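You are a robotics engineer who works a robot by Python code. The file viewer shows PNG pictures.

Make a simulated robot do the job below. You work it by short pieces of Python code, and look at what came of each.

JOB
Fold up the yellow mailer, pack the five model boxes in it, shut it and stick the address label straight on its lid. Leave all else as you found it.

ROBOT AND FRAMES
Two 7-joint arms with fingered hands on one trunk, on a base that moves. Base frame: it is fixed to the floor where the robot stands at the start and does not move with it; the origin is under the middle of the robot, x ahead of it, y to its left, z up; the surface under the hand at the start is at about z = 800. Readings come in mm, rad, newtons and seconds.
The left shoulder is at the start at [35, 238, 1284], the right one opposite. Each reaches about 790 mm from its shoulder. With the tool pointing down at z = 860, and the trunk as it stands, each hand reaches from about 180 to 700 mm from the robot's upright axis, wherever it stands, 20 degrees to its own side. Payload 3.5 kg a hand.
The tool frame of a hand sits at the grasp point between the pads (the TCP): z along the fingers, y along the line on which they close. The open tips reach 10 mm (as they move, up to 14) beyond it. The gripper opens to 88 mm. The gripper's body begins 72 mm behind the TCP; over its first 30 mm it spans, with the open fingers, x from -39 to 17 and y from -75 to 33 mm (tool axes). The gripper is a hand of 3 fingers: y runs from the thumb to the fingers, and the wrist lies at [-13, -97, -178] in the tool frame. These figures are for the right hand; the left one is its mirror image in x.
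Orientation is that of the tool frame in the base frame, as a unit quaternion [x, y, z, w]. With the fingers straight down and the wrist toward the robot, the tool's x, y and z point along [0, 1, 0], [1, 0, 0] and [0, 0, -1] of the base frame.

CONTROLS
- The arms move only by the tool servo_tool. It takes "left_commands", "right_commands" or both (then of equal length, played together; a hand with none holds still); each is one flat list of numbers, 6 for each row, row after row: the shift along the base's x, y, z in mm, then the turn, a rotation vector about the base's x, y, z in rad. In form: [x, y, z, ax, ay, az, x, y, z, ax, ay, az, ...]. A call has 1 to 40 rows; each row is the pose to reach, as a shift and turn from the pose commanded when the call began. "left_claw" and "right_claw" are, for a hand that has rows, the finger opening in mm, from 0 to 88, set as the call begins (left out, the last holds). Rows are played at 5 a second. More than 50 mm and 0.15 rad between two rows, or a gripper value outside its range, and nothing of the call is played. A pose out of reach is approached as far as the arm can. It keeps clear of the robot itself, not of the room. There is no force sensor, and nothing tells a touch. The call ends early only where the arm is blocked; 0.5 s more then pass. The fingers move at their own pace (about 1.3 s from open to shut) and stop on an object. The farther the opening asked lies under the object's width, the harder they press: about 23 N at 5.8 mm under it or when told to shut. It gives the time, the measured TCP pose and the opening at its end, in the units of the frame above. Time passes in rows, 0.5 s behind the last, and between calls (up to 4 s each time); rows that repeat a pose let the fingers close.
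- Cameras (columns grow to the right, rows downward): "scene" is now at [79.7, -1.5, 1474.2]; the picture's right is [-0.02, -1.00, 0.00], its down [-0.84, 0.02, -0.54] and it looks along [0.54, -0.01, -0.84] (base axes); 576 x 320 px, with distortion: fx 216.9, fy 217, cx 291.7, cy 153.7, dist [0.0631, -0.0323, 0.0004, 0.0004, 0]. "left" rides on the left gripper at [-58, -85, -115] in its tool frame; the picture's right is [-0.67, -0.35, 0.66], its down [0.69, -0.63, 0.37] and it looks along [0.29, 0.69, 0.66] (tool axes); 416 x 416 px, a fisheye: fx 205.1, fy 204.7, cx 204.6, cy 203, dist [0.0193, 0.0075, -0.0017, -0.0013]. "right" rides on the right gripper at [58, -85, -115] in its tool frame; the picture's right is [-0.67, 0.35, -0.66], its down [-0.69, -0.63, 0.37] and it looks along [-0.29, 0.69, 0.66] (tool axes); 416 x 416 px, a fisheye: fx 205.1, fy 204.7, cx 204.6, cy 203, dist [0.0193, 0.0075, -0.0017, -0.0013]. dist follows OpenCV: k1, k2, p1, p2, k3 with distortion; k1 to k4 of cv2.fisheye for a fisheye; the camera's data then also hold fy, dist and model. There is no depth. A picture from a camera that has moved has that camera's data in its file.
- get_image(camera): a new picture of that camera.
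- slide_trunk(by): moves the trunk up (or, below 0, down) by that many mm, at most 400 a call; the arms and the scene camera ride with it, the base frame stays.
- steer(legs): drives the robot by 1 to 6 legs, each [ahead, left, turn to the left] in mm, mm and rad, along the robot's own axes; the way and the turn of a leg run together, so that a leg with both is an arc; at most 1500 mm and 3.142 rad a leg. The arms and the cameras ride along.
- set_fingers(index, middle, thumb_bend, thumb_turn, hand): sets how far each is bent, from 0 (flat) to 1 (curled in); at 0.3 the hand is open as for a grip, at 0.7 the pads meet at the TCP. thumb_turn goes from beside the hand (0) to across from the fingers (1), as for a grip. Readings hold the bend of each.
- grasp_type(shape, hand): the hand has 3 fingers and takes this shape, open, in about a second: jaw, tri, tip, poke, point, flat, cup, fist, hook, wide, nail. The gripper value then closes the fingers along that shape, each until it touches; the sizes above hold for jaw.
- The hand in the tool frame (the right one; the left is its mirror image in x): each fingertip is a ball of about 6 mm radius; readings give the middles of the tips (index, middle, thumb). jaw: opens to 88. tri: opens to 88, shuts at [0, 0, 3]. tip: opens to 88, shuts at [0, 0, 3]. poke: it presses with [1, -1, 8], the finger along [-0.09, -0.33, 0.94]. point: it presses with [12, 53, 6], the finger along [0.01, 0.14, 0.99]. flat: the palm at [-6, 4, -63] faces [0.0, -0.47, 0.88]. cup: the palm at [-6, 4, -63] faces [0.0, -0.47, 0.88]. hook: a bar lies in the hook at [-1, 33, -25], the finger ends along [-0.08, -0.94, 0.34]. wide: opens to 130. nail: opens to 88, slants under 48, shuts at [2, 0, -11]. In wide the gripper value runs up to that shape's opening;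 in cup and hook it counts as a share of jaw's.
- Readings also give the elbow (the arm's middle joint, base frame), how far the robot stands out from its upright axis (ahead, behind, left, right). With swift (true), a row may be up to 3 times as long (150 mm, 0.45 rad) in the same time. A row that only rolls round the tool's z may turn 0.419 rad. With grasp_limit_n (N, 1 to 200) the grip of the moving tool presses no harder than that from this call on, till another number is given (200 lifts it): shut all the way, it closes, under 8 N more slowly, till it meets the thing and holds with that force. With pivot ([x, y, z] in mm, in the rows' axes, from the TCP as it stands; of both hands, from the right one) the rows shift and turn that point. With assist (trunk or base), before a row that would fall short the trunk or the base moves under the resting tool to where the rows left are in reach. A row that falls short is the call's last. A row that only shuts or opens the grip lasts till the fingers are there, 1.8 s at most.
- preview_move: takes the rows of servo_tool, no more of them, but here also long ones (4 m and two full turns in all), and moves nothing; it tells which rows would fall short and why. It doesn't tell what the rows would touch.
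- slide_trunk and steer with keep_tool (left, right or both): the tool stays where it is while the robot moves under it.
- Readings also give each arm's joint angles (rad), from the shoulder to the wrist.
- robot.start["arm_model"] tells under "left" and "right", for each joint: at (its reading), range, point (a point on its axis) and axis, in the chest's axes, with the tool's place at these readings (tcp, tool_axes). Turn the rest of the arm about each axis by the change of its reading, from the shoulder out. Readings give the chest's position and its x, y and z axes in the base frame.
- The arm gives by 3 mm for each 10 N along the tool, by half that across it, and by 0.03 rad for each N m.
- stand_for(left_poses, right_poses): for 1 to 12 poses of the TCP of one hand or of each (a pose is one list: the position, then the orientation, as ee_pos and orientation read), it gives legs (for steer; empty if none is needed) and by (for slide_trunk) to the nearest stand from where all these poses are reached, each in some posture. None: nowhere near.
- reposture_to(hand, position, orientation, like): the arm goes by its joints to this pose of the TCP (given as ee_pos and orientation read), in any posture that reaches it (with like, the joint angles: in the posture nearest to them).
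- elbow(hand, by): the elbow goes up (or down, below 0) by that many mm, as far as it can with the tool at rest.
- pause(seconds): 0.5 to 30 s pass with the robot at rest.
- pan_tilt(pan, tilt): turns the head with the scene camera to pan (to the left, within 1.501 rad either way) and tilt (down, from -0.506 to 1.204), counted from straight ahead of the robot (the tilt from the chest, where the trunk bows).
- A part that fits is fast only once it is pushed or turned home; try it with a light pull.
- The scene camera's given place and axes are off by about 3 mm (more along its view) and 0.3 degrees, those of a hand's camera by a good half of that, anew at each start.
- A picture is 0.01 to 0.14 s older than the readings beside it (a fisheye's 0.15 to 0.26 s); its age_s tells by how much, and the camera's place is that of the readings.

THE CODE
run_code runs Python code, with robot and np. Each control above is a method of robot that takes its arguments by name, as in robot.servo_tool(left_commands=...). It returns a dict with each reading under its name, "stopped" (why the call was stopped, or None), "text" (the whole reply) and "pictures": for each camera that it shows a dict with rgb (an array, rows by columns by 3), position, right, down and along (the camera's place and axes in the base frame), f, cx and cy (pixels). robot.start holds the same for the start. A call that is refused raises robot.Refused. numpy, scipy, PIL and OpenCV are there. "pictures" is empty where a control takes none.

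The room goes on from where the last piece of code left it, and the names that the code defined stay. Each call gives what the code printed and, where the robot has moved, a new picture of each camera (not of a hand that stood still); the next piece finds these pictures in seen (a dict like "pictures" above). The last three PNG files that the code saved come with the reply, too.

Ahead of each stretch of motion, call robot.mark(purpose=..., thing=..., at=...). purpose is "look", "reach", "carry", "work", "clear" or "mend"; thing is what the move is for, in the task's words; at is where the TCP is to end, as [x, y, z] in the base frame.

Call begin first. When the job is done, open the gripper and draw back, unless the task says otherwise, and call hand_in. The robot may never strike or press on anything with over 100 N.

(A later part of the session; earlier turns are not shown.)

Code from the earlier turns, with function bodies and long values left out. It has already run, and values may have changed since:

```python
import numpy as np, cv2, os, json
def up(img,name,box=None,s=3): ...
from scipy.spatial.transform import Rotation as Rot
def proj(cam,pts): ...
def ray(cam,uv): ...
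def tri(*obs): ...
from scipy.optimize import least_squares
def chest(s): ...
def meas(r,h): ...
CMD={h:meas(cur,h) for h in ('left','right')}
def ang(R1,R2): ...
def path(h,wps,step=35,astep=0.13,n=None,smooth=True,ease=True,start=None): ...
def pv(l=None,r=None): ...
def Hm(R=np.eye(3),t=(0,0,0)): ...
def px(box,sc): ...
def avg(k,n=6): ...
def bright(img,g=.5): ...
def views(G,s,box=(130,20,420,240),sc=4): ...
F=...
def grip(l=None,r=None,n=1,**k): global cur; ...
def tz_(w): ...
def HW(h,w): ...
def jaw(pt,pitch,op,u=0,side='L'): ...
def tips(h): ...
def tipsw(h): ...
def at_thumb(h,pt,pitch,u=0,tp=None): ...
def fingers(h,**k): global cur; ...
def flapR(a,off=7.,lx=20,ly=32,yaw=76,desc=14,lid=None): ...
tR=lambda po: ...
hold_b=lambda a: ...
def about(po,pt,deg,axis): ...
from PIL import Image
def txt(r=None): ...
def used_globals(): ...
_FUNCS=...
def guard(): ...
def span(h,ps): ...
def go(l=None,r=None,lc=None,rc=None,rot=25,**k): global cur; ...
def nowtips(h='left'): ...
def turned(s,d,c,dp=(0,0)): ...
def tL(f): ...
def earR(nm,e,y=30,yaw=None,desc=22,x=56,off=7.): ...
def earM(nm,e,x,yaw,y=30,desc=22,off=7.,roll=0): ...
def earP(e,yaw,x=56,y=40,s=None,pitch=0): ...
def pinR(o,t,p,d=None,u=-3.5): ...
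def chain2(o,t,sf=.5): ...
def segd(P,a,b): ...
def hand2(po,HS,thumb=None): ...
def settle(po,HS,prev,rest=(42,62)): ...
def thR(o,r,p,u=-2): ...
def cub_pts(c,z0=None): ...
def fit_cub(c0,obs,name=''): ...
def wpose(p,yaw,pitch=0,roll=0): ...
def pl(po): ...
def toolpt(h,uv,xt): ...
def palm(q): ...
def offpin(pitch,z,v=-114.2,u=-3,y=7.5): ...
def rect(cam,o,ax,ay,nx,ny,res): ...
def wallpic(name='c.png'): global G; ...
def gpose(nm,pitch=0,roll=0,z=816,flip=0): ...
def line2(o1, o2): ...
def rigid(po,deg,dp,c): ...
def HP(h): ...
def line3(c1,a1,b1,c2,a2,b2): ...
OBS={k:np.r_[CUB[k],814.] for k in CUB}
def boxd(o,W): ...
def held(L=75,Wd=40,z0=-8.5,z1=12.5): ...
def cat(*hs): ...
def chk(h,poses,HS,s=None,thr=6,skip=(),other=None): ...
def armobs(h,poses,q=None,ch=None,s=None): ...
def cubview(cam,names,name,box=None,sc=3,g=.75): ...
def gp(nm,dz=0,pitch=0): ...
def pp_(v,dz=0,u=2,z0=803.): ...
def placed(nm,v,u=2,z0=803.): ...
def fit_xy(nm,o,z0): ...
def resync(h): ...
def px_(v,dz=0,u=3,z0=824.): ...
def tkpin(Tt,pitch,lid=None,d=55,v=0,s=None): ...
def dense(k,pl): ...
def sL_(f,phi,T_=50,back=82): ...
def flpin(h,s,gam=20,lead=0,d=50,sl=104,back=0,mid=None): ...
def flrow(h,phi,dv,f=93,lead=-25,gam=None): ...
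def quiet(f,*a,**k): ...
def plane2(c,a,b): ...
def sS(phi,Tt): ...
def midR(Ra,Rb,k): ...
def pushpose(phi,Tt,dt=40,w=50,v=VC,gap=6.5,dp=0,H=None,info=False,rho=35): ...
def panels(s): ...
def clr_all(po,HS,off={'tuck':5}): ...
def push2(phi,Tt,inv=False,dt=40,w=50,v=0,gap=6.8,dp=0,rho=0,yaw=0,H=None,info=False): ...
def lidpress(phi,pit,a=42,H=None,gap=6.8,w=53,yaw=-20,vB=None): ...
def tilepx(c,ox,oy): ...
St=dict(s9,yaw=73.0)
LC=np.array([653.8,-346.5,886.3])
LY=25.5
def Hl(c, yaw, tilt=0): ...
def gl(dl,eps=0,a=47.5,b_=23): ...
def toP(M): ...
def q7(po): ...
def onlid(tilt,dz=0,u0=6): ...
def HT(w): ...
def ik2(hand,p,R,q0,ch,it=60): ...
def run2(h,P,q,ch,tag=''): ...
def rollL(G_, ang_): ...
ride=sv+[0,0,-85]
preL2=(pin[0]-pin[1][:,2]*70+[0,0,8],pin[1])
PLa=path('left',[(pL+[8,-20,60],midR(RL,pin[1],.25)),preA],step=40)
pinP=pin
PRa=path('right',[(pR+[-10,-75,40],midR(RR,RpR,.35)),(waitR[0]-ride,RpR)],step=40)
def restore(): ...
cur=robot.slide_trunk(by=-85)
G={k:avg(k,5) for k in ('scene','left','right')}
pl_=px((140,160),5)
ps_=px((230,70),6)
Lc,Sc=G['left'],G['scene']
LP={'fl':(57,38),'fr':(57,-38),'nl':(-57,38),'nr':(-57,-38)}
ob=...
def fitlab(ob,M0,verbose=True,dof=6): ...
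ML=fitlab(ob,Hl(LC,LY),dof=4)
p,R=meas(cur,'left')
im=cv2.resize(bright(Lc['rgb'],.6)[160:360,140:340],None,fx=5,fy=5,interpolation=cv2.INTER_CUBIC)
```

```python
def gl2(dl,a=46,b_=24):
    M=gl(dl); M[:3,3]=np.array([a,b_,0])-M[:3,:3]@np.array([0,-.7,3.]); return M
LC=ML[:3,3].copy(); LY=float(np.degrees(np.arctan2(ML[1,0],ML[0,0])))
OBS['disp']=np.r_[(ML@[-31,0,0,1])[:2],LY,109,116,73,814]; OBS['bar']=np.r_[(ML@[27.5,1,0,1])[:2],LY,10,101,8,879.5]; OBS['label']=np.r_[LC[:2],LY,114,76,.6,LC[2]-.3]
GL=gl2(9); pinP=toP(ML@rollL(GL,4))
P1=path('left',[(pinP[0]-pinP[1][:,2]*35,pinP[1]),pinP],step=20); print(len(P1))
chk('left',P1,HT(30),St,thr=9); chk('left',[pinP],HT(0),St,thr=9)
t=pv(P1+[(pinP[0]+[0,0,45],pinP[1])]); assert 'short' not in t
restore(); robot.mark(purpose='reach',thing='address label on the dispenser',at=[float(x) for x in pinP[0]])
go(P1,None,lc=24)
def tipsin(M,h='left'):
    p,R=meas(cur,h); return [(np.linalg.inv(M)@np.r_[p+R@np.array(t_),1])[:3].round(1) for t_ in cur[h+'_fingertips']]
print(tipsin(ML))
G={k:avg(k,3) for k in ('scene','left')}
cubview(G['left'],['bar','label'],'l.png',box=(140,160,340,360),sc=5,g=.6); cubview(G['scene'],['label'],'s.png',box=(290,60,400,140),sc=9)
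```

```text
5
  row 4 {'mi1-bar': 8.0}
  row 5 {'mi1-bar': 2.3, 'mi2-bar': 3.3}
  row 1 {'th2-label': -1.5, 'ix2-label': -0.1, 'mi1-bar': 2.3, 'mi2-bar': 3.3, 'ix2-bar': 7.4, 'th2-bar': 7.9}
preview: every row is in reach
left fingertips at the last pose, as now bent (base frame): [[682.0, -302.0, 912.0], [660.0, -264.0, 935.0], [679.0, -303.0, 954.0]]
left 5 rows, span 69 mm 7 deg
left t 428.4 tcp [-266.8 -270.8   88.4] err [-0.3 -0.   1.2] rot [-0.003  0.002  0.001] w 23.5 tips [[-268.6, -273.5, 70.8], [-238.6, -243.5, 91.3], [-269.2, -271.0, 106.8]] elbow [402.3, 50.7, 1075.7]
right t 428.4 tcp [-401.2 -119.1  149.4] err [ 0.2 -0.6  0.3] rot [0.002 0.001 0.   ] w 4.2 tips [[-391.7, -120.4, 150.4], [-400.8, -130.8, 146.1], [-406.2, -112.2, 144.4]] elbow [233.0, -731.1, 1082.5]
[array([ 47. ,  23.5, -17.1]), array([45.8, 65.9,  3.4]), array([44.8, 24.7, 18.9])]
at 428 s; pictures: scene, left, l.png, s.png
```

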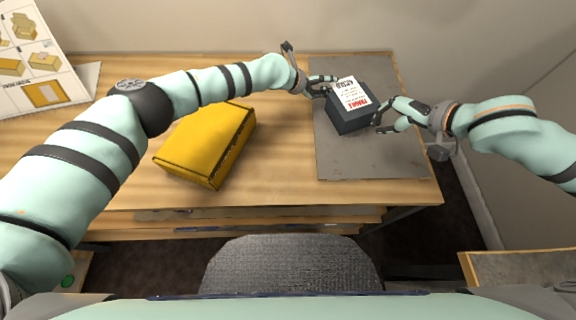

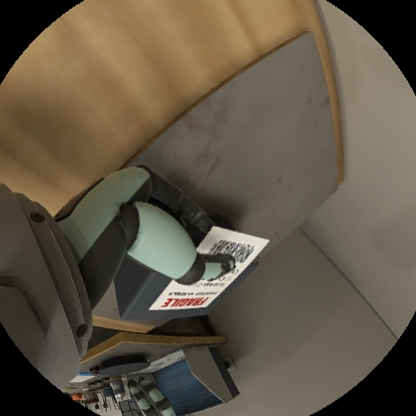

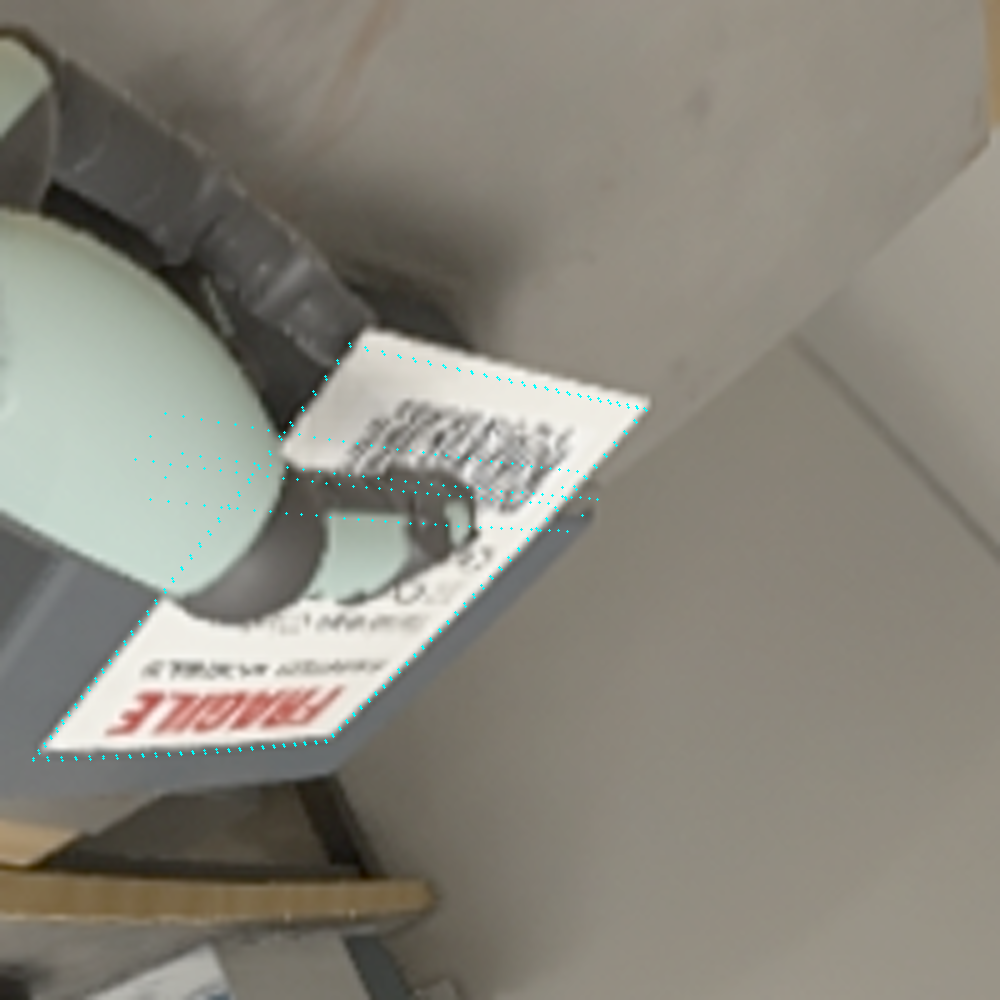

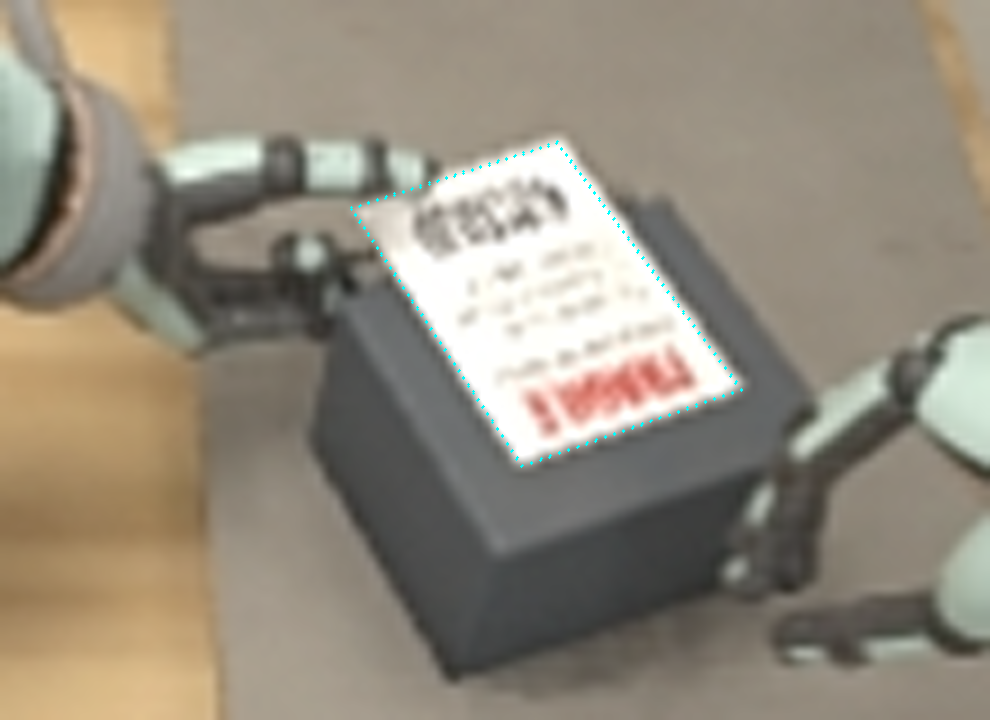

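```python
grip(l=0)
print(tipsin(ML),cur['left_fingertips'],cur['left_bend'])
G={k:avg(k,3) for k in ('scene','left')}
cubview(G['left'],['label'],'l.png',box=(140,160,340,360),sc=5,g=.6); cubview(G['scene'],['label'],'s.png',box=(290,60,400,140),sc=9)
```

```text
left t 430.1 tcp [-266.2 -271.5   88.6] err [ 0.2 -0.8  1.4] rot [-0.002  0.002 -0.002] w 0.1 tips [[-267.9, -275.0, 87.2], [-235.4, -240.3, 91.4], [-267.7, -272.5, 94.3]] elbow [403.7, 47.3, 1080.1]
right t 430.1 tcp [-401.7 -119.1  149.1] err [-0.3 -0.7  0. ] rot [ 0.002 -0.     0.   ] w 4.2 tips [[-392.2, -120.5, 150.1], [-401.3, -130.9, 145.8], [-406.7, -112.3, 144.1]] elbow [233.0, -731.1, 1082.5]
[array([48.5, 22.9, -0.7]), array([45.7, 70.4,  3.5]), array([46.8, 24.8,  6.4])] [[-1.8, 1.5, 3.4], [8.2, -3.0, -43.1], [-0.3, -5.7, 1.7]] [0.71, 0.95, 0.71, 1.0]
at 430 s; pictures: scene, left, l.png, s.png
```

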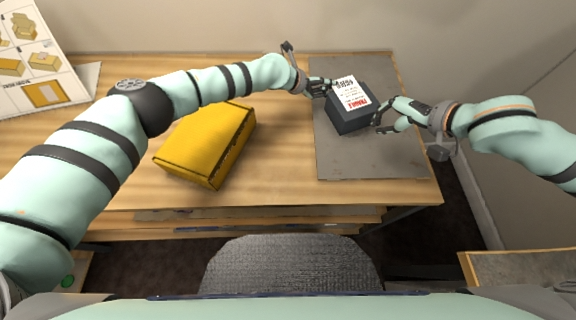

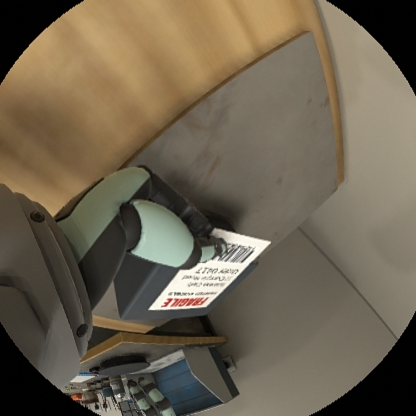

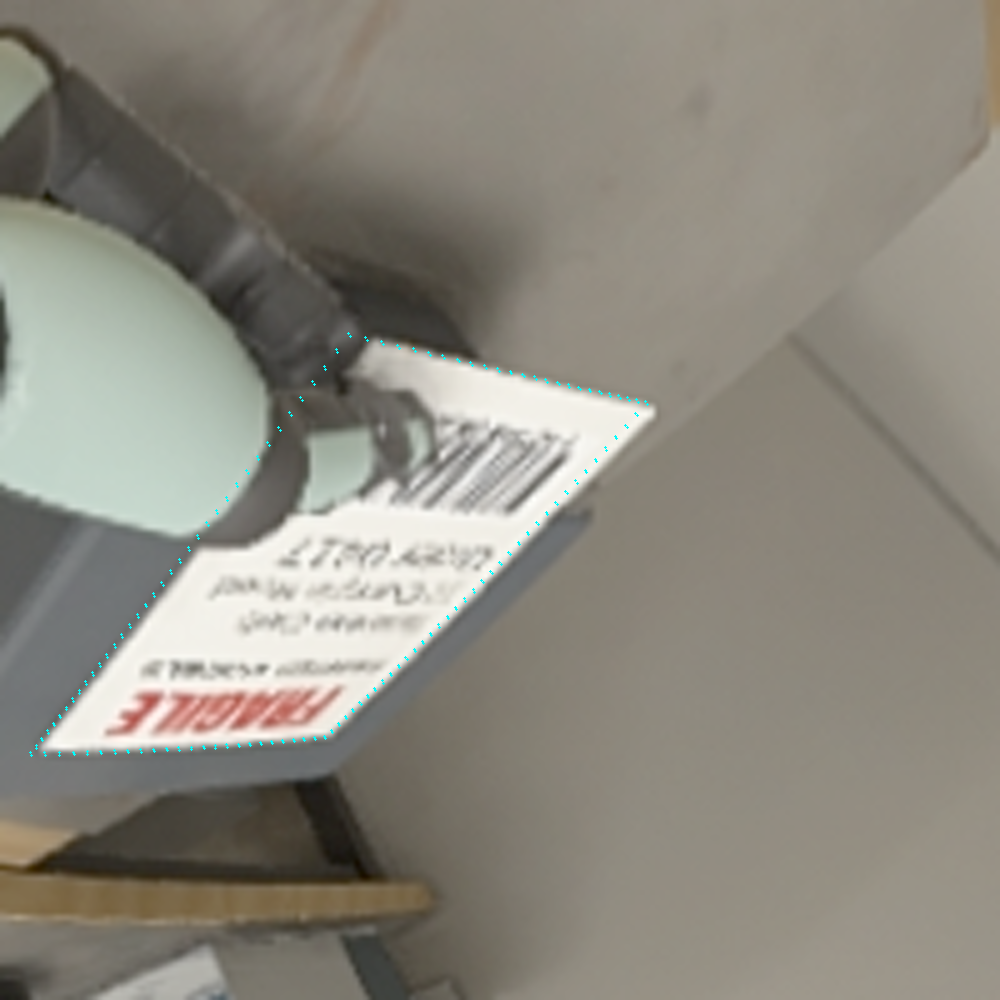

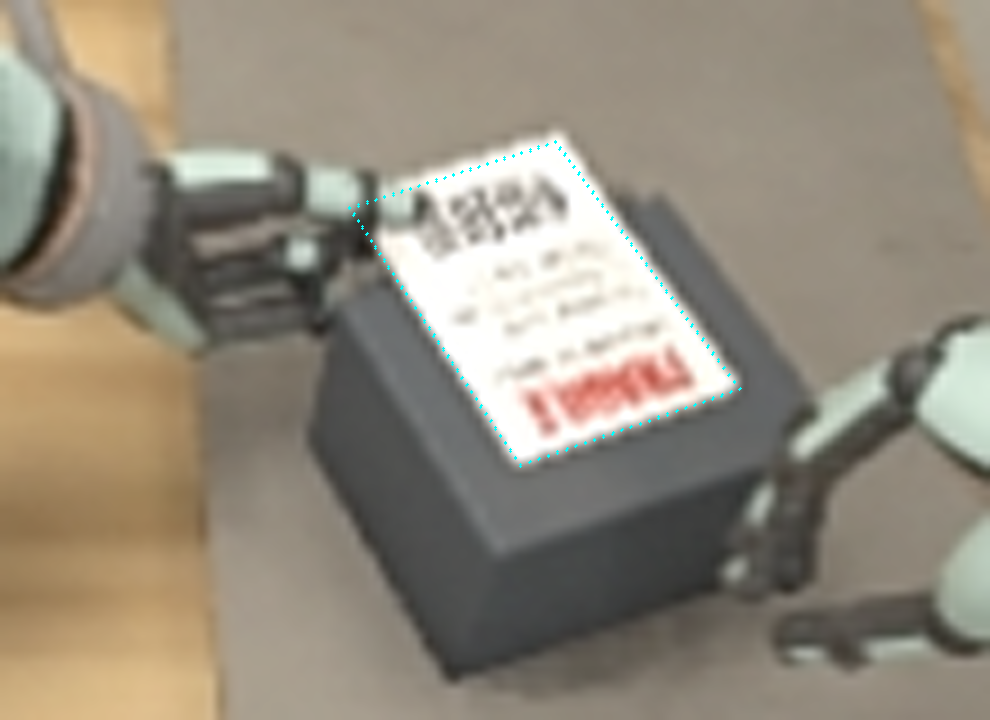

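```python
Hc=Hm(CMD['left'][1],CMD['left'][0])
def peel(th,dz=0,da=0):
    A=ML@Hm(np.eye(3),[-57+da,0,dz])@Hm(Rot.from_euler('y',-th,degrees=True).as_matrix(),[0,0,0])@Hm(np.eye(3),[57,0,0])@np.linalg.inv(ML); return toP(A@Hc)
P1=[peel(2,da=-.3),peel(5,da=-.8),peel(9,da=-1),peel(13,da=-1),peel(16,da=-.5)]
t=pv(P1); assert 'short' not in t
restore(); robot.mark(purpose='work',thing='peel the address label off the dispenser',at=[float(x) for x in P1[-1][0]])
go(P1,None)
print(tipsin(ML),cur['left_fingertips'])
G={k:avg(k,3) for k in ('scene','left','right')}
cubview(G['left'],['label'],'l.png',box=(120,160,340,380),sc=4,g=.6); cubview(G['scene'],['label','disp'],'s.png',box=(290,55,400,140),sc=9); up(bright(G['right']['rgb'],.7),'r.png',(120,110,280,270),5)
```

```text
preview: every row is in reach
left fingertips at the last pose, as now bent (base frame): [[679.0, -303.0, 915.0], [654.0, -263.0, 918.0], [675.0, -304.0, 920.0]]
left 5 rows, span 29 mm 16 deg
left t 432.2 tcp [-269.4 -267.6  115.6] err [-0.  -0.  -0.2] rot [-0.005  0.007 -0.003] w 0.1 tips [[-265.6, -262.6, 134.9], [-233.3, -234.1, 115.2], [-264.3, -266.9, 104.9]] elbow [422.4, 37.1, 1169.5]
right t 432.2 tcp [-401.5 -119.   149.1] err [-0.1 -0.6  0. ] rot [ 0.002 -0.     0.   ] w 4.2 tips [[-392.0, -120.4, 150.1], [-401.1, -130.8, 145.8], [-406.5, -112.2, 144.1]] elbow [233.0, -731.1, 1082.5]
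[array([41.1, 33.1, 47. ]), array([42.7, 76.2, 27.3]), array([45.1, 31.1, 17. ])] [[-4.6, -18.5, -6.8], [7.3, 0.1, -48.7], [1.5, 11.0, -4.1]]
at 432 s; pictures: scene, left, l.png, s.png, r.png
```

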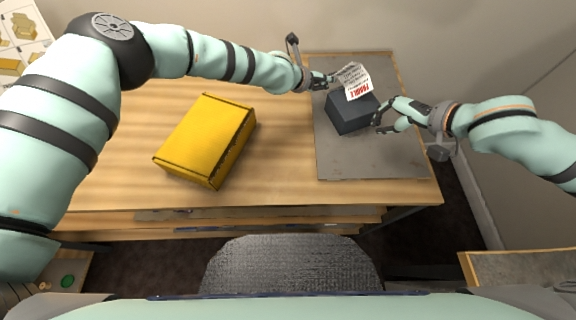

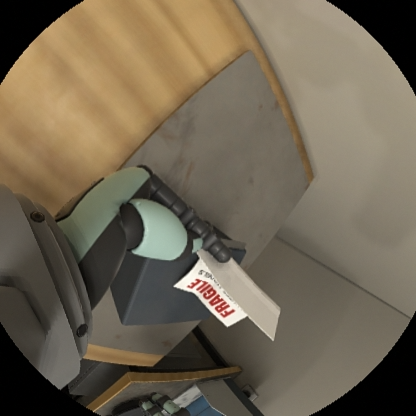

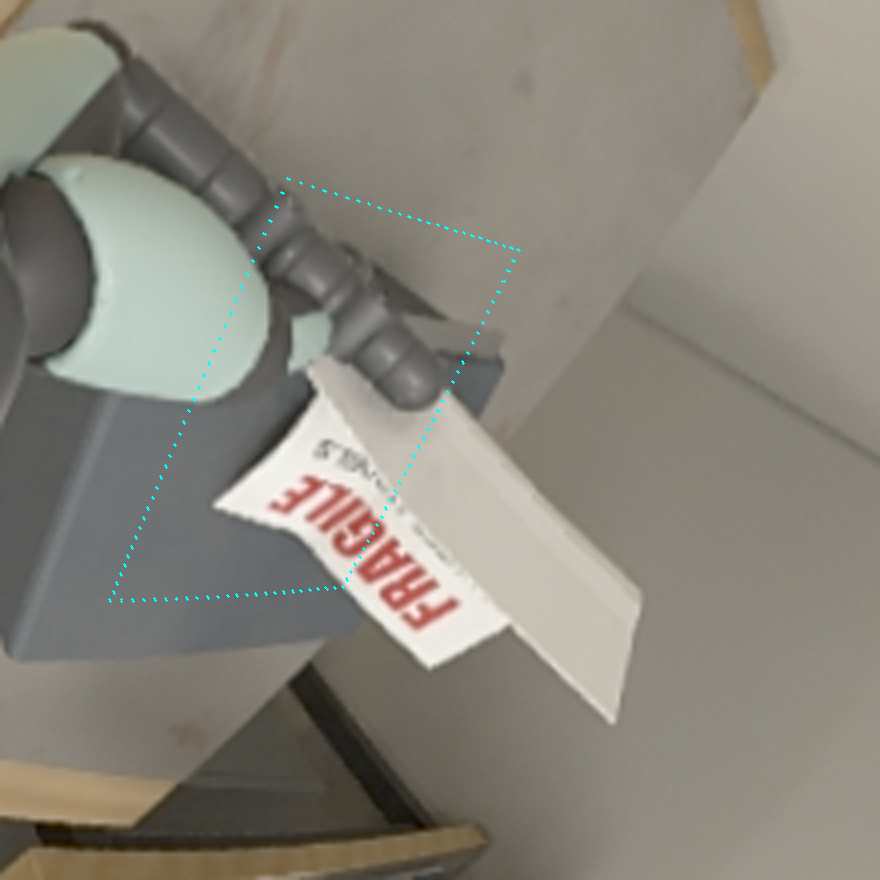

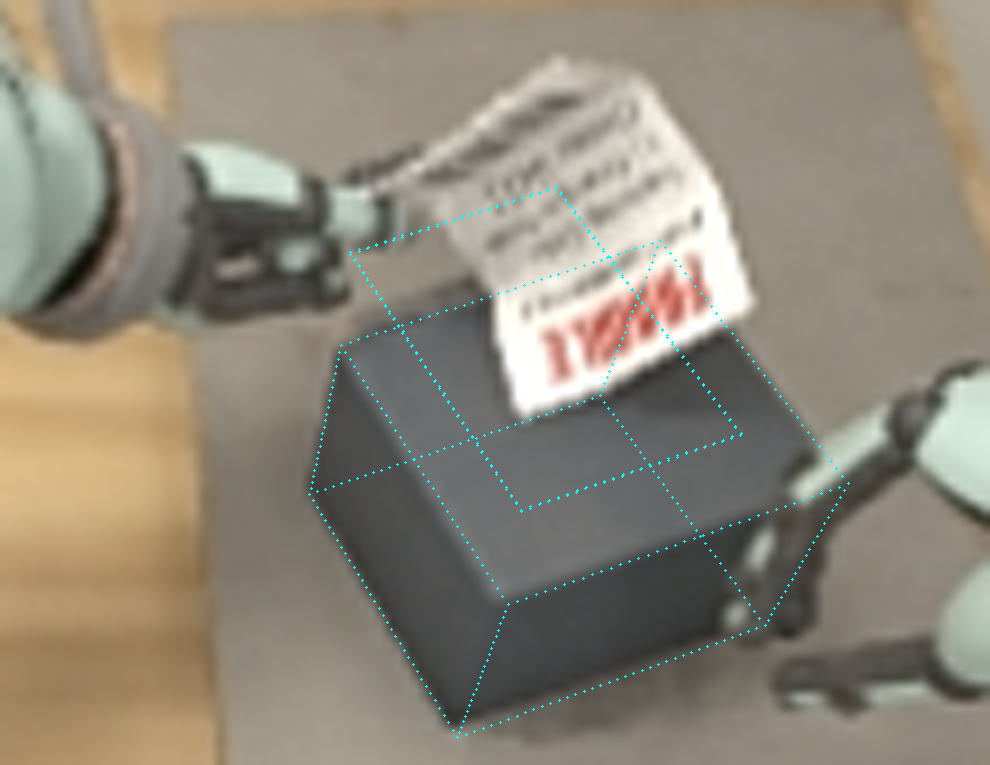

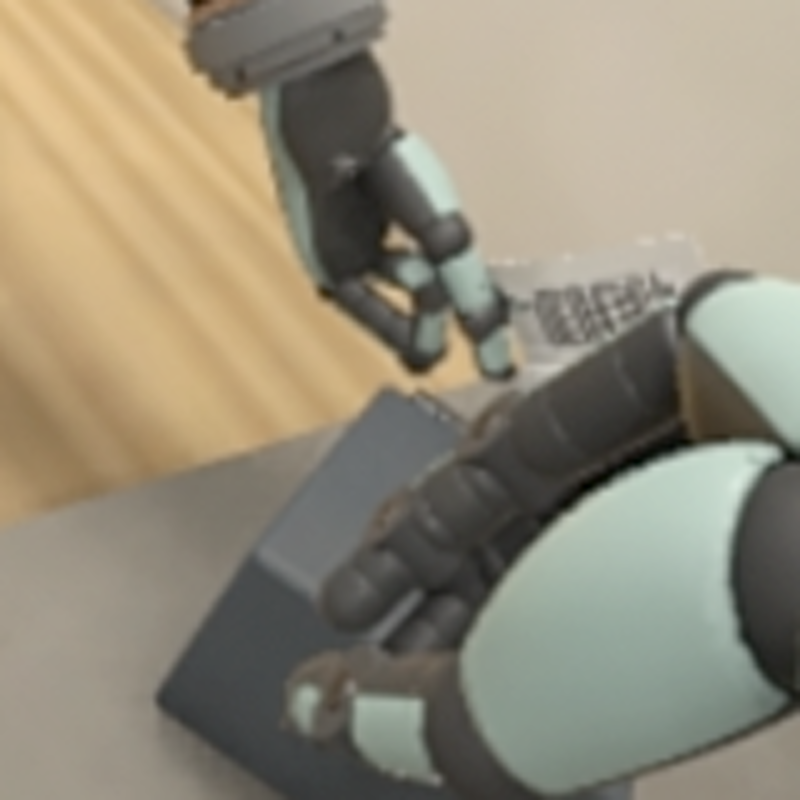

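```python
G={k:avg(k,8) for k in ('scene','left','right')}; GC=G
print(cur['left_bend'],cur['left_grip_width'])
up(bright(G['left']['rgb'],.7),'l.png',(150,200,300,350),7); up(bright(G['scene']['rgb'],.9),'s.png',(310,55,385,110),14); up(bright(G['right']['rgb'],.6),'r.png',(170,130,290,250),8)
pl_=px((120,160),4); ps_=px((290,55),9); pr_=px((120,110),5); Lc,Sc,Rc=G['left'],G['scene'],G['right']
iM=np.linalg.inv(ML)
for k,o in (('nl',[(Lc,pl_(215,505)),(Sc,ps_(521,418))]),('nr',[(Lc,pl_(432,668)),(Sc,ps_(755,303))]),('fr',[(Lc,pl_(613,722)),(Sc,ps_(560,55)),(Rc,pr_(697,233))]),('fl',[(Lc,pl_(310,365)),(Sc,ps_(350,190))])):
    p,res=tri(*o); print(k,(iM@np.r_[p,1])[:3].round(1),res)
```

```text
[0.79, 1.0, 0.87, 1.0] 0.1
nl [-25.1  20.   -0.5] [0.2 0.2]
nr [-45.6 -31.8  45.2] [0.9 0.9]
fr [ 10.4  14.5 102.4] [0.9 1.5 1.5]
fl [40.  54.3 46.6] [0.5 0.5]
at 432 s; pictures: l.png, s.png, r.png
```

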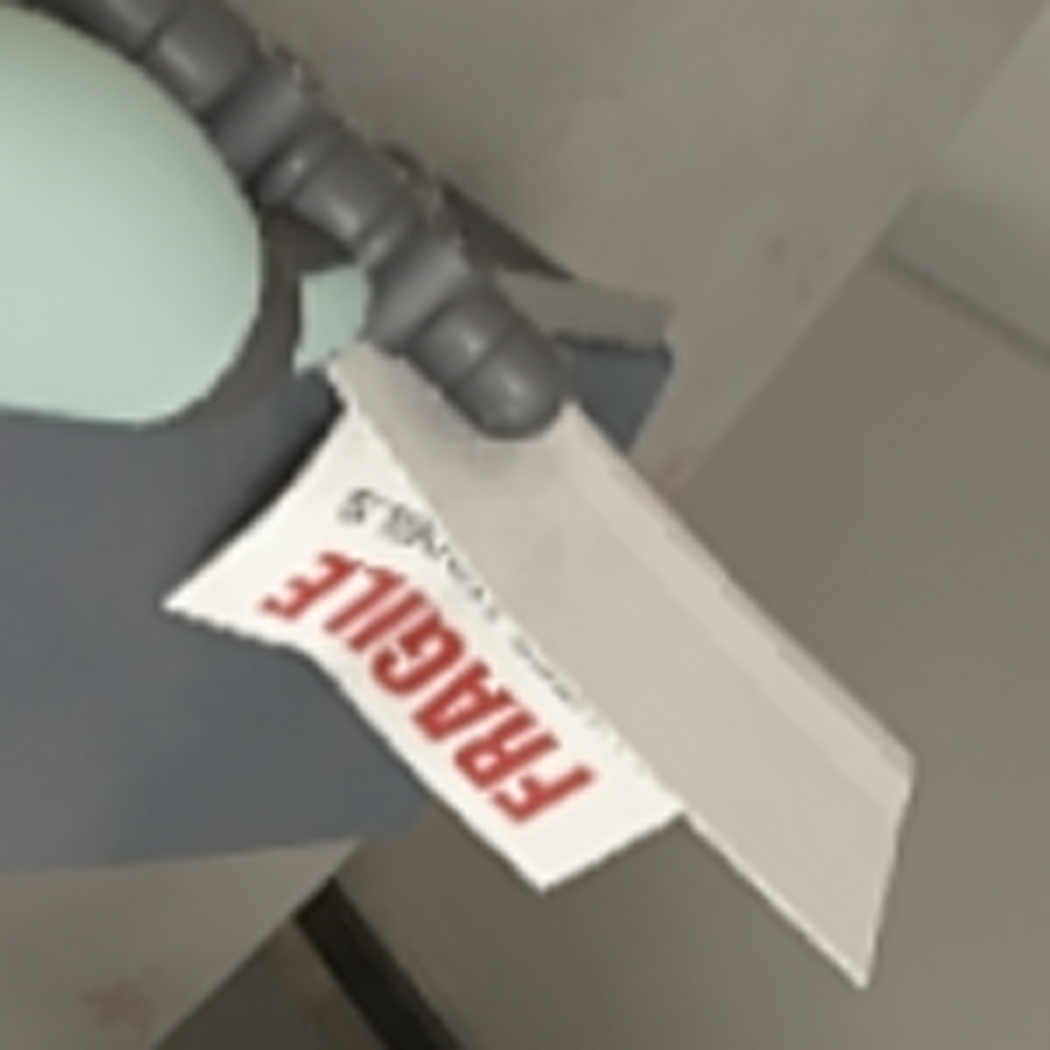

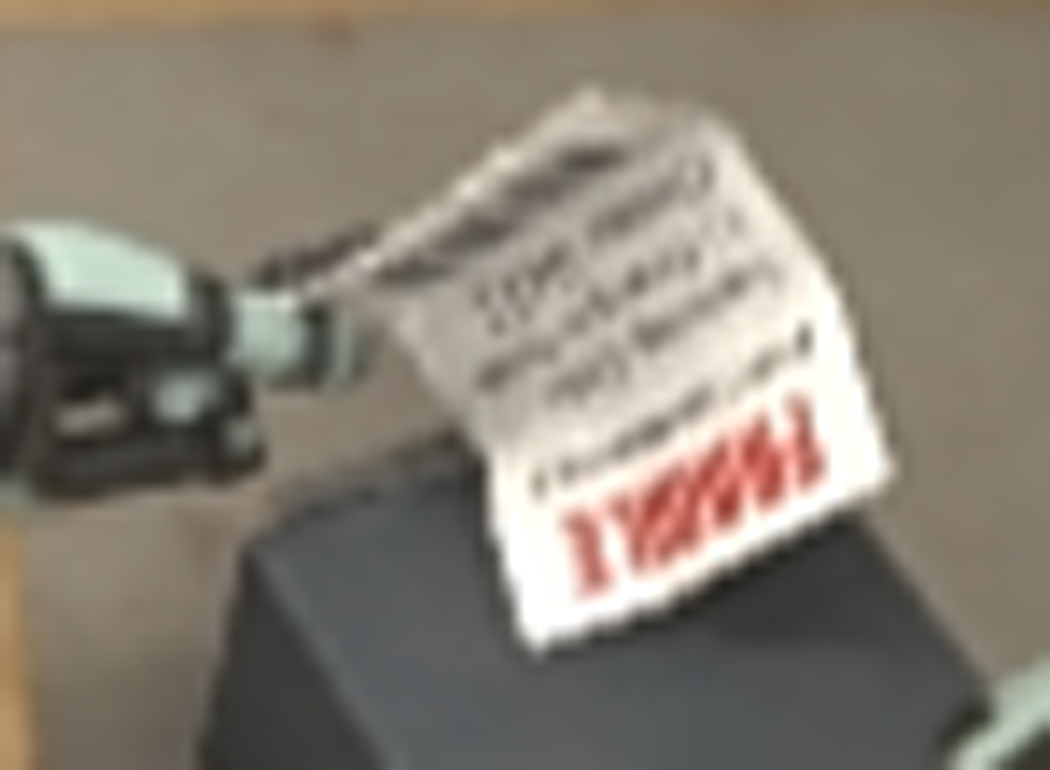

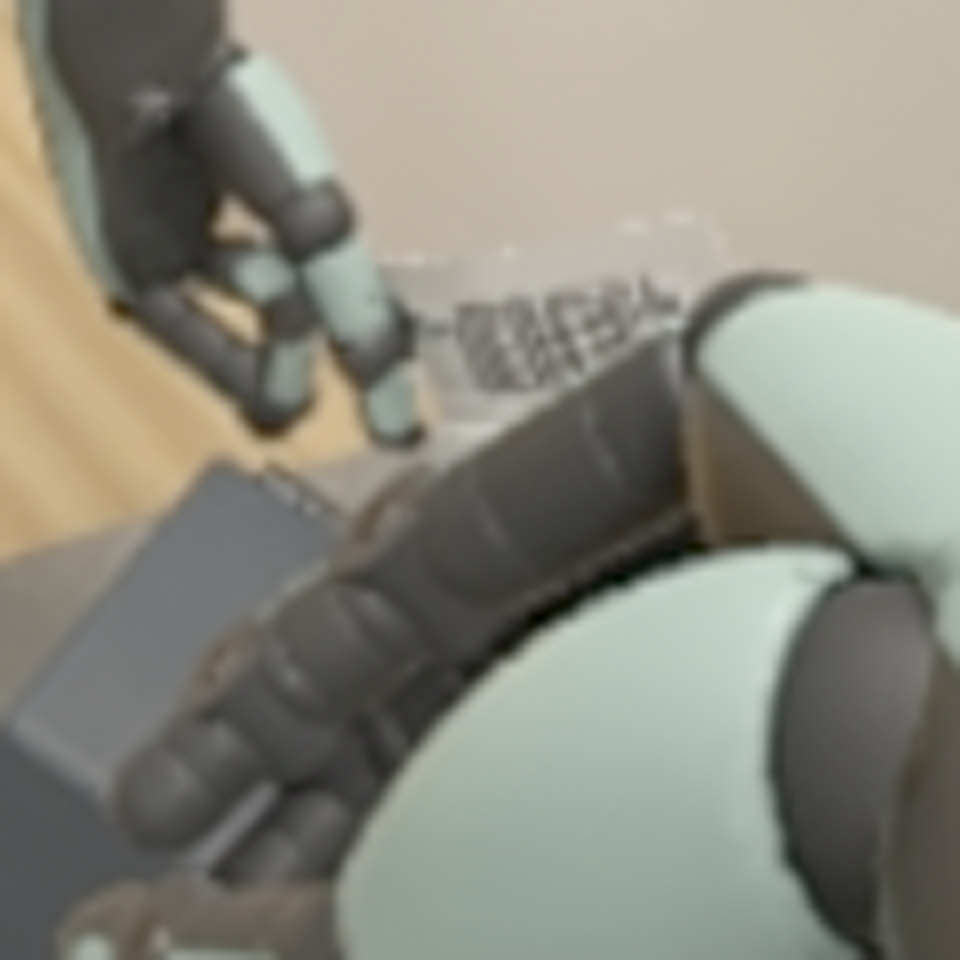

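```python
pl_=px((150,200),7); ps_=px((310,55),14)
def Ll(p): return (iM@np.r_[p,1])[:3]
nr,res=tri((Lc,pl_(543,889)),(Sc,ps_(893,482))); nl,res2=tri((Lc,pl_(162,605)),(Sc,ps_(533,657))); print('nr',Ll(nr).round(1),res,'nl',Ll(nl).round(1),res2)
def onplane(c,uv,c2,a,b):
    n,p=plane2(c2,a,b); r=ray(c,uv); return c['position']+r*((p-c['position'])@n/(r@n))
k1=onplane(Lc,pl_(305,652),Sc,ps_(533,657),ps_(680,600)); k2=onplane(Lc,pl_(420,778),Sc,ps_(680,600),ps_(893,482)); r1=onplane(Lc,pl_(683,808),Sc,ps_(893,482),ps_(840,300))
l1=onplane(Lc,pl_(290,490),Sc,ps_(533,657),ps_(492,500)); l2=onplane(Lc,pl_(348,412),Sc,ps_(492,500),ps_(480,430))
for nm,p in (('kink',k1),('mid',k2),('right edge',r1),('left1',l1),('left2',l2)): print(nm,Ll(p).round(1),'from nl %.1f from nr %.1f'%(np.linalg.norm(p-nl),np.linalg.norm(p-nr)))
for nm,o in (('F out',[(Lc,pl_(527,823)),(Sc,ps_(828,478))]),('F in',[(Lc,pl_(597,775)),(Sc,ps_(805,395))]),('E out',[(Lc,pl_(262,605)),(Sc,ps_(580,600))]),('E in',[(Lc,pl_(322,548)),(Sc,ps_(558,515))])):
    p,res=tri(*o); print(nm,Ll(p).round(1),res)
wv=(k2-nr)/np.linalg.norm(k2-nr); lv=(r1-nr)/np.linalg.norm(r1-nr); print('angle',np.degrees(np.arccos(wv@lv)))
nv=np.cross(lv,wv); nv/=np.linalg.norm(nv); print('w',ML[:3,:3].T@wv,'l',ML[:3,:3].T@lv,'n',ML[:3,:3].T@nv)
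print('cams',Ll(Lc['position']).round(),Ll(Sc['position']).round(),Ll(Rc['position']).round())
```

```text
nr [-46.4 -31.8  44.1] [0.3 0.3] nl [-26.   19.8  -1.4] [0.1 0.1]
kink [-29.4  -3.    5.3] from nl 24.1 from nr 51.2
mid [-38.5 -16.5  24.8] from nl 46.5 from nr 25.9
right edge [-21.5 -35.4  53.6] from nl 78.1 from nr 26.9
left1 [ 0.6 15.4  7.3] from nl 28.4 from nr 76.1
left2 [12.4 10.8  6. ] from nl 40.2 from nr 82.0
F out [-36.5 -26.3  38.4] [0. 0.]
F in [-22.  -27.4  44.4] [0.9 0.9]
E out [-21.    8.2   4.6] [0. 0.]
E in [-5.9  7.9 11.8] [1.4 1.4]
angle 93.36440608298643
w [ 0.30610344  0.59014353 -0.74701493] l [ 0.92627819 -0.13412077  0.3521652 ] n [-0.10782363  0.80112337  0.58870656]
cams [ 83. 131. 133.] [-348.  323.  471.] [-271.   52.  164.]
at 432 s; pictures: none, as the robot has not moved
```

```python
lv2=lv-(lv@wv)*wv; lv2/=np.linalg.norm(lv2); nv=np.cross(lv2,wv)
def grR(dl,top=False):   # tool frame in the local label frame (x along the label, y to its left, z out of the print), origin at the pinch
    z=np.array([np.cos(np.radians(dl)),np.sin(np.radians(dl)),0]); y=np.array([0,0,-1. if top else 1.]); R=np.array([np.cross(y,z),y,z]).T
    return Hm(R,-R@np.array([-1,-1.,2.3]))
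Mc=Hm(np.array([lv2,wv,nv]).T,nr+17*lv2+19*wv)
def atlid(th,z=100,u=-34,v=-19): return Hm(F.R@Rot.from_euler('y',th,degrees=True).as_matrix(),F.w([u,v,z]))
OBS.pop('label',None); chN=chest(cur); qR=np.array(cur['right_joint angles']); pR,RR=CMD['right']
for top,dl in ((False,35),(False,42),(True,35),(True,20)):
    gp=toP(Mc@grR(dl,top)); pre=(gp[0]-gp[1][:,2]*40,gp[1]); print('---',top,dl,'turn',np.degrees(ang(RR,gp[1])).round())
    P_=path('right',[((pR+pre[0])/2+[0,0,15],midR(RR,gp[1],.6)),pre,gp],step=30)
    chk('right',P_,HW('right',34),St,thr=12,other=(CMD['left'],HT(10)))
    print(quiet(pv,None,P_).split('\n')[0][:200]); q=run2('right',P_,qR,chN,'grasp'); armobs('right',P_)
    e1=toP(atlid(45,170)@grR(dl,top)); e2=toP(atlid(45,98)@grR(dl,top))
    P2=path('right',[(gp[0]+[0,0,90],gp[1]),e1,e2],start=gp,step=40); q=run2('right',P2,q,chN,'lay')
    print(len(P2),quiet(pv,None,(P_+P2)[-40:]).split('\n')[0][:200])
```

```text
--- False 35 turn 94.0
  row 15 {'th0-disp': 8.9, 'cam-mat': 9.4, 'th1-disp': 10.3}
every row is in reach
grasp right err 0 margin 0.14 reach 274..490 elbow [ 317. -667. 1028.] [ 0.63  1.02 -0.89  1.38 -0.07  1.1  -0.37]
right arm {'table': (57, 15), 'err': (0, 15), 'near': (274, 1), 'far': (-490, 15), 'disp': (88, 15), 'lid': (452, 15), 'fL': (505, 1), 'fR': (459, 15), 'tuck': (451, 15)} end elbow [ 315. -666. 1025.] [ 0.62  1.01 -0.87  1.38 -0.1   1.09 -0.35]
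lay right err 0 margin 0.70 reach 418..536 elbow [ 441. -419. 1063.] [ 1.31  0.3  -1.6   1.06  0.17  0.82  1.07]
18 right hand would fall short: row 24, 25, 26, 27, 28, 29, 30, 31, 32, 33 (row 24: the arm would meet the other arm; short by 14.0 mm and 0.035 rad; the last pose is in reach with the trunk moved by 50.
--- False 42 turn 92.0
  row 15 {'th1-disp': 11.6}
every row is in reach
grasp right err 0 margin 0.14 reach 275..492 elbow [ 335. -670. 1058.] [ 0.76  1.08 -1.07  1.36 -0.03  1.13 -0.31]
right arm {'table': (74, 15), 'err': (0, 15), 'near': (275, 1), 'far': (-493, 15), 'disp': (93, 15), 'lid': (458, 15), 'fL': (506, 1), 'fR': (465, 15), 'tuck': (458, 15)} end elbow [ 334. -670. 1056.] [ 0.75  1.08 -1.05  1.36 -0.05  1.13 -0.3 ]
lay right err 0 margin 0.62 reach 436..557 elbow [ 435. -395. 1056.] [ 1.31  0.22 -1.61  0.86  0.05  1.06  1.13]
18 right hand would fall short: row 24, 25, 26, 27, 28, 29, 30, 31, 32, 33 (row 24: the arm would meet the other arm; short by 14.0 mm and 0.035 rad; the last pose is in reach with the trunk moved by -20
--- True 35 turn 119.0
  row 18 {'mi0-disp': 7.0, 'mi1-disp': 7.3, 'mi2-disp': 8.3}
  row 19 {'mi0-disp': 4.1, 'mi1-disp': 4.6, 'mi2-disp': 5.6}
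every row is in reach
grasp right err 0 margin 0.14 reach 275..351 elbow [ 207. -479.  871.] [ 0.21  0.11 -0.01  2.06  0.41 -1.29  2.45]
right arm {'table': (85, 19), 'err': (0, 19), 'near': (275, 1), 'far': (-351, 19), 'disp': (121, 19), 'lid': (355, 19), 'fL': (407, 19), 'fR': (363, 19), 'tuck': (354, 19)} end elbow [ 207. -484.  871.] [ 0.21  0.13 -0.02  2.06  0.41 -1.29  2.47]
lay right err 568 margin 0.02 reach 242..564 elbow [ 374. -229. 1201.] [ 2.05 -0.38  2.55  0.79 -1.08 -1.88  2.34]
18 right hand would fall short: row 27, 28, 29, 30, 31, 32, 33, 34, 35, 36, 37 (row 27: the arm would meet the robot's body; short by 38.0 mm and 0.105 rad; the last pose is in reach with the trunk moved
--- True 20 turn 127.0
  row 17 {'mi1-disp': 4.5, 'mi2-disp': 6.0}
  row 18 {'mi1-disp': -1.7, 'mi2-disp': 1.8, 'mi0-disp': 2.2}
  row 19 {'mi0-disp': -3.9, 'mi1-disp': -3.4, 'mi2-disp': 2.1}
  row 20 {'mi0-disp': -3.1, 'mi1-disp': -2.6, 'mi2-disp': 2.9, 'palm-disp': 3.8}
every row is in reach
grasp right err 0 margin 0.15 reach 275..361 elbow [ 173. -442.  865.] [ 0.12 -0.03 -0.03  2.02  0.06 -0.92  2.5 ]
right arm {'table': (80, 20), 'err': (0, 20), 'near': (275, 1), 'far': (-361, 20), 'disp': (102, 20), 'lid': (328, 20), 'fL': (354, 20), 'fR': (337, 20), 'tuck': (327, 20)} end elbow [ 168. -371.  876.] [ 0.14 -0.28  0.15  2.02  0.17 -0.88  2.11]
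lay right err 520 margin 0.02 reach 311..478 elbow [ 319. -206. 1296.] [ 2.48 -0.38  2.55  1.51 -0.95 -1.71  2.08]
18 right hand would fall short: row 28, 29, 30, 31, 32, 33, 34, 35, 36, 37, 38 (row 28: the arm would meet the robot's body; short by 19.0 mm and 0.052 rad; the last pose is in reach with the trunk moved
at 432 s; pictures: scene
```

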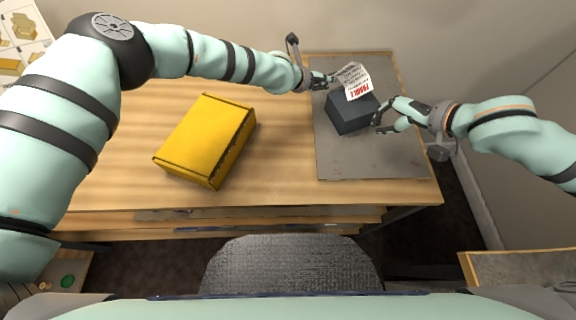

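```python
DL=38; gp=toP(Mc@grR(DL)); preg=(gp[0]-gp[1][:,2]*42,gp[1])
P_=path('right',[((pR+preg[0])/2+[0,0,15],midR(RR,gp[1],.6)),preg],step=30)
chk('right',P_+[gp],HW('right',36),St,thr=15,other=(CMD['left'],HT(10)))
t=pv(None,P_+[gp]); assert 'short' not in t
restore(); robot.mark(purpose='mend',thing='take the address label over with the right hand',at=[float(x) for x in gp[0]])
go(None,P_,rc=36,rot=100)
print(tipsin(Mc,'right'),cur['left_fingertips'])
G={k:avg(k,5) for k in ('scene','left','right')}
def marks(c,pts,name,box,sc,g=.7):
    im=cv2.resize(bright(c['rgb'],g)[box[1]:box[3],box[0]:box[2]],None,fx=sc,fy=sc,interpolation=cv2.INTER_CUBIC)
    for p in pts:
        u=(proj(c,np.array(p))-box[:2]+.5)*sc-.5
        if abs(u).max()<4000: cv2.circle(im,(int(round(u[0])),int(round(u[1]))),3,(0,200,255),-1)
    Image.fromarray(im).save(name)
pts=[nr,nl,k1,k2,r1,Mc[:3,3]]
marks(G['right'],pts,'r.png',(80,130,300,350),4); marks(G['left'],pts,'l.png',(130,200,330,400),5); marks(G['scene'],pts,'s.png',(300,50,420,140),9,.9)
```

```text
row 15 {'th1-disp': 10.5, 'th0-disp': 10.7, 'th2-disp': 12.5}
preview: every row is in reach
right fingertips at the last pose, as now bent (base frame): [[631.0, -367.0, 924.0], [639.0, -372.0, 935.0], [642.0, -380.0, 918.0]]
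right 14 rows, span 114 mm 93 deg
left t 435.6 tcp [-269.2 -267.4  115.7] err [ 0.2  0.2 -0.1] rot [-0.005  0.007 -0.003] w 0.1 tips [[-268.6, -268.4, 122.1], [-241.1, -238.3, 117.9], [-272.1, -263.0, 110.9]] elbow [422.8, 38.6, 1171.4]
right t 435.6 tcp [-387.8 -231.2  131.8] err [ 0.2 -0.7 -0.7] rot [ 0.001 -0.004  0.004] w 34.8 tips [[-372.0, -214.4, 141.5], [-374.0, -223.0, 152.1], [-397.3, -248.1, 116.8]] elbow [290.1, -690.0, 1050.4]
[array([-35.7, -20.1,  24.6]), array([-27.1, -30.8,  24.4]), array([-32.5, -23.9, -24. ])] [[-3.2, -5.6, -0.2], [7.3, -3.0, -39.7], [6.6, 2.7, 0.1]]
at 437 s; pictures: scene, right, r.png, l.png, s.png
```

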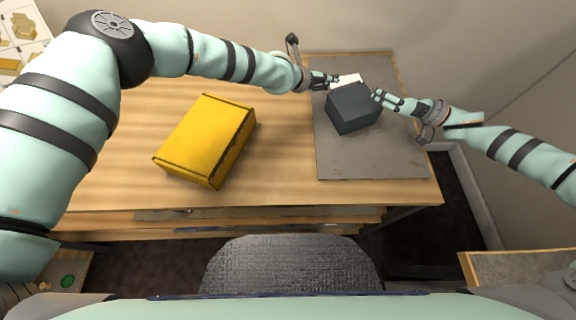

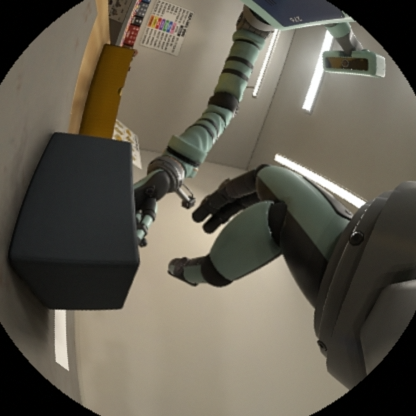

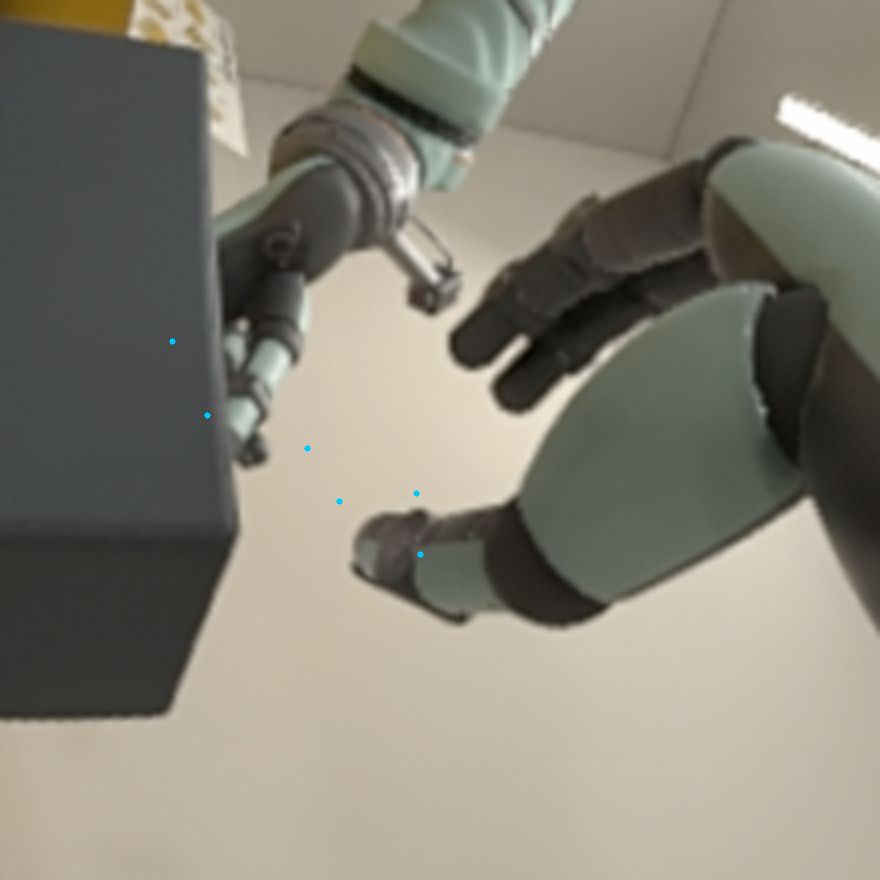

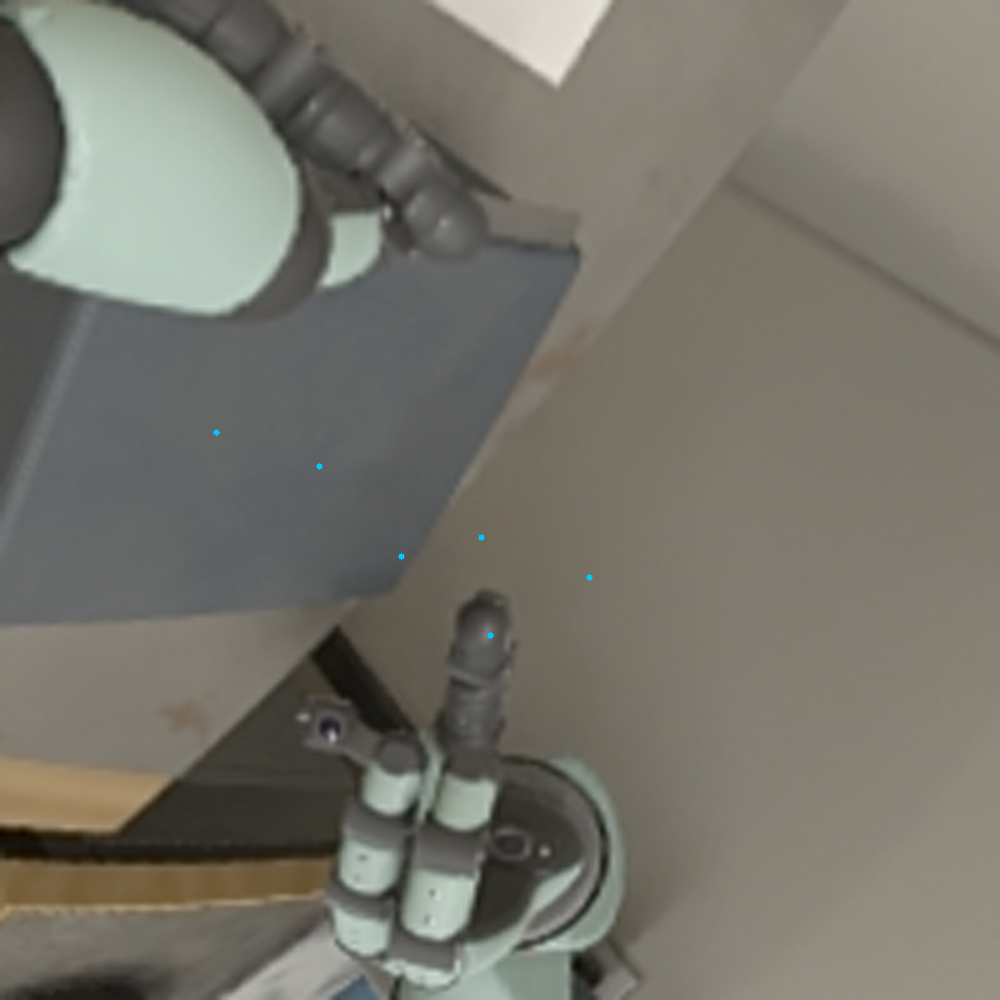

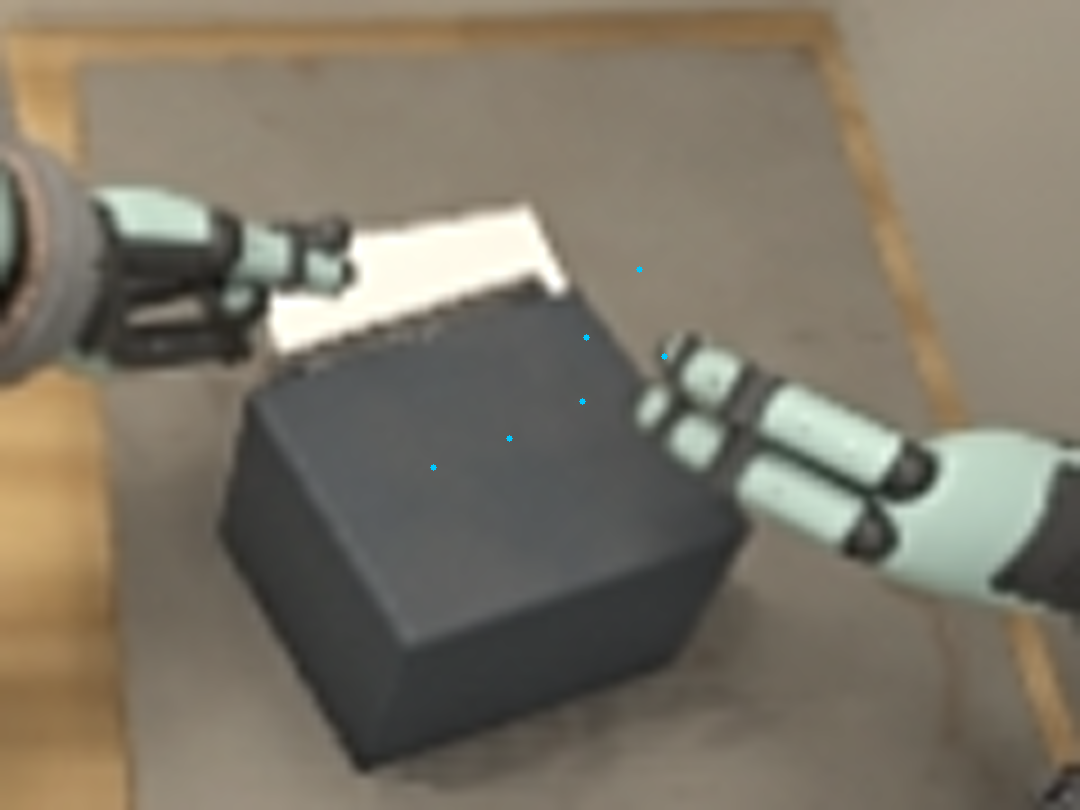

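```python
GD=G={k:avg(k,8) for k in ('scene','left','right')}
up(bright(G['left']['rgb'],.8),'l.png',(130,40,350,260),5); up(bright(G['right']['rgb'],.7),'r.png',(10,260,130,400),6); up(G['scene']['rgb'],'s.png',(300,45,410,110),10)
```

```text
at 442 s; pictures: l.png, r.png, s.png
```

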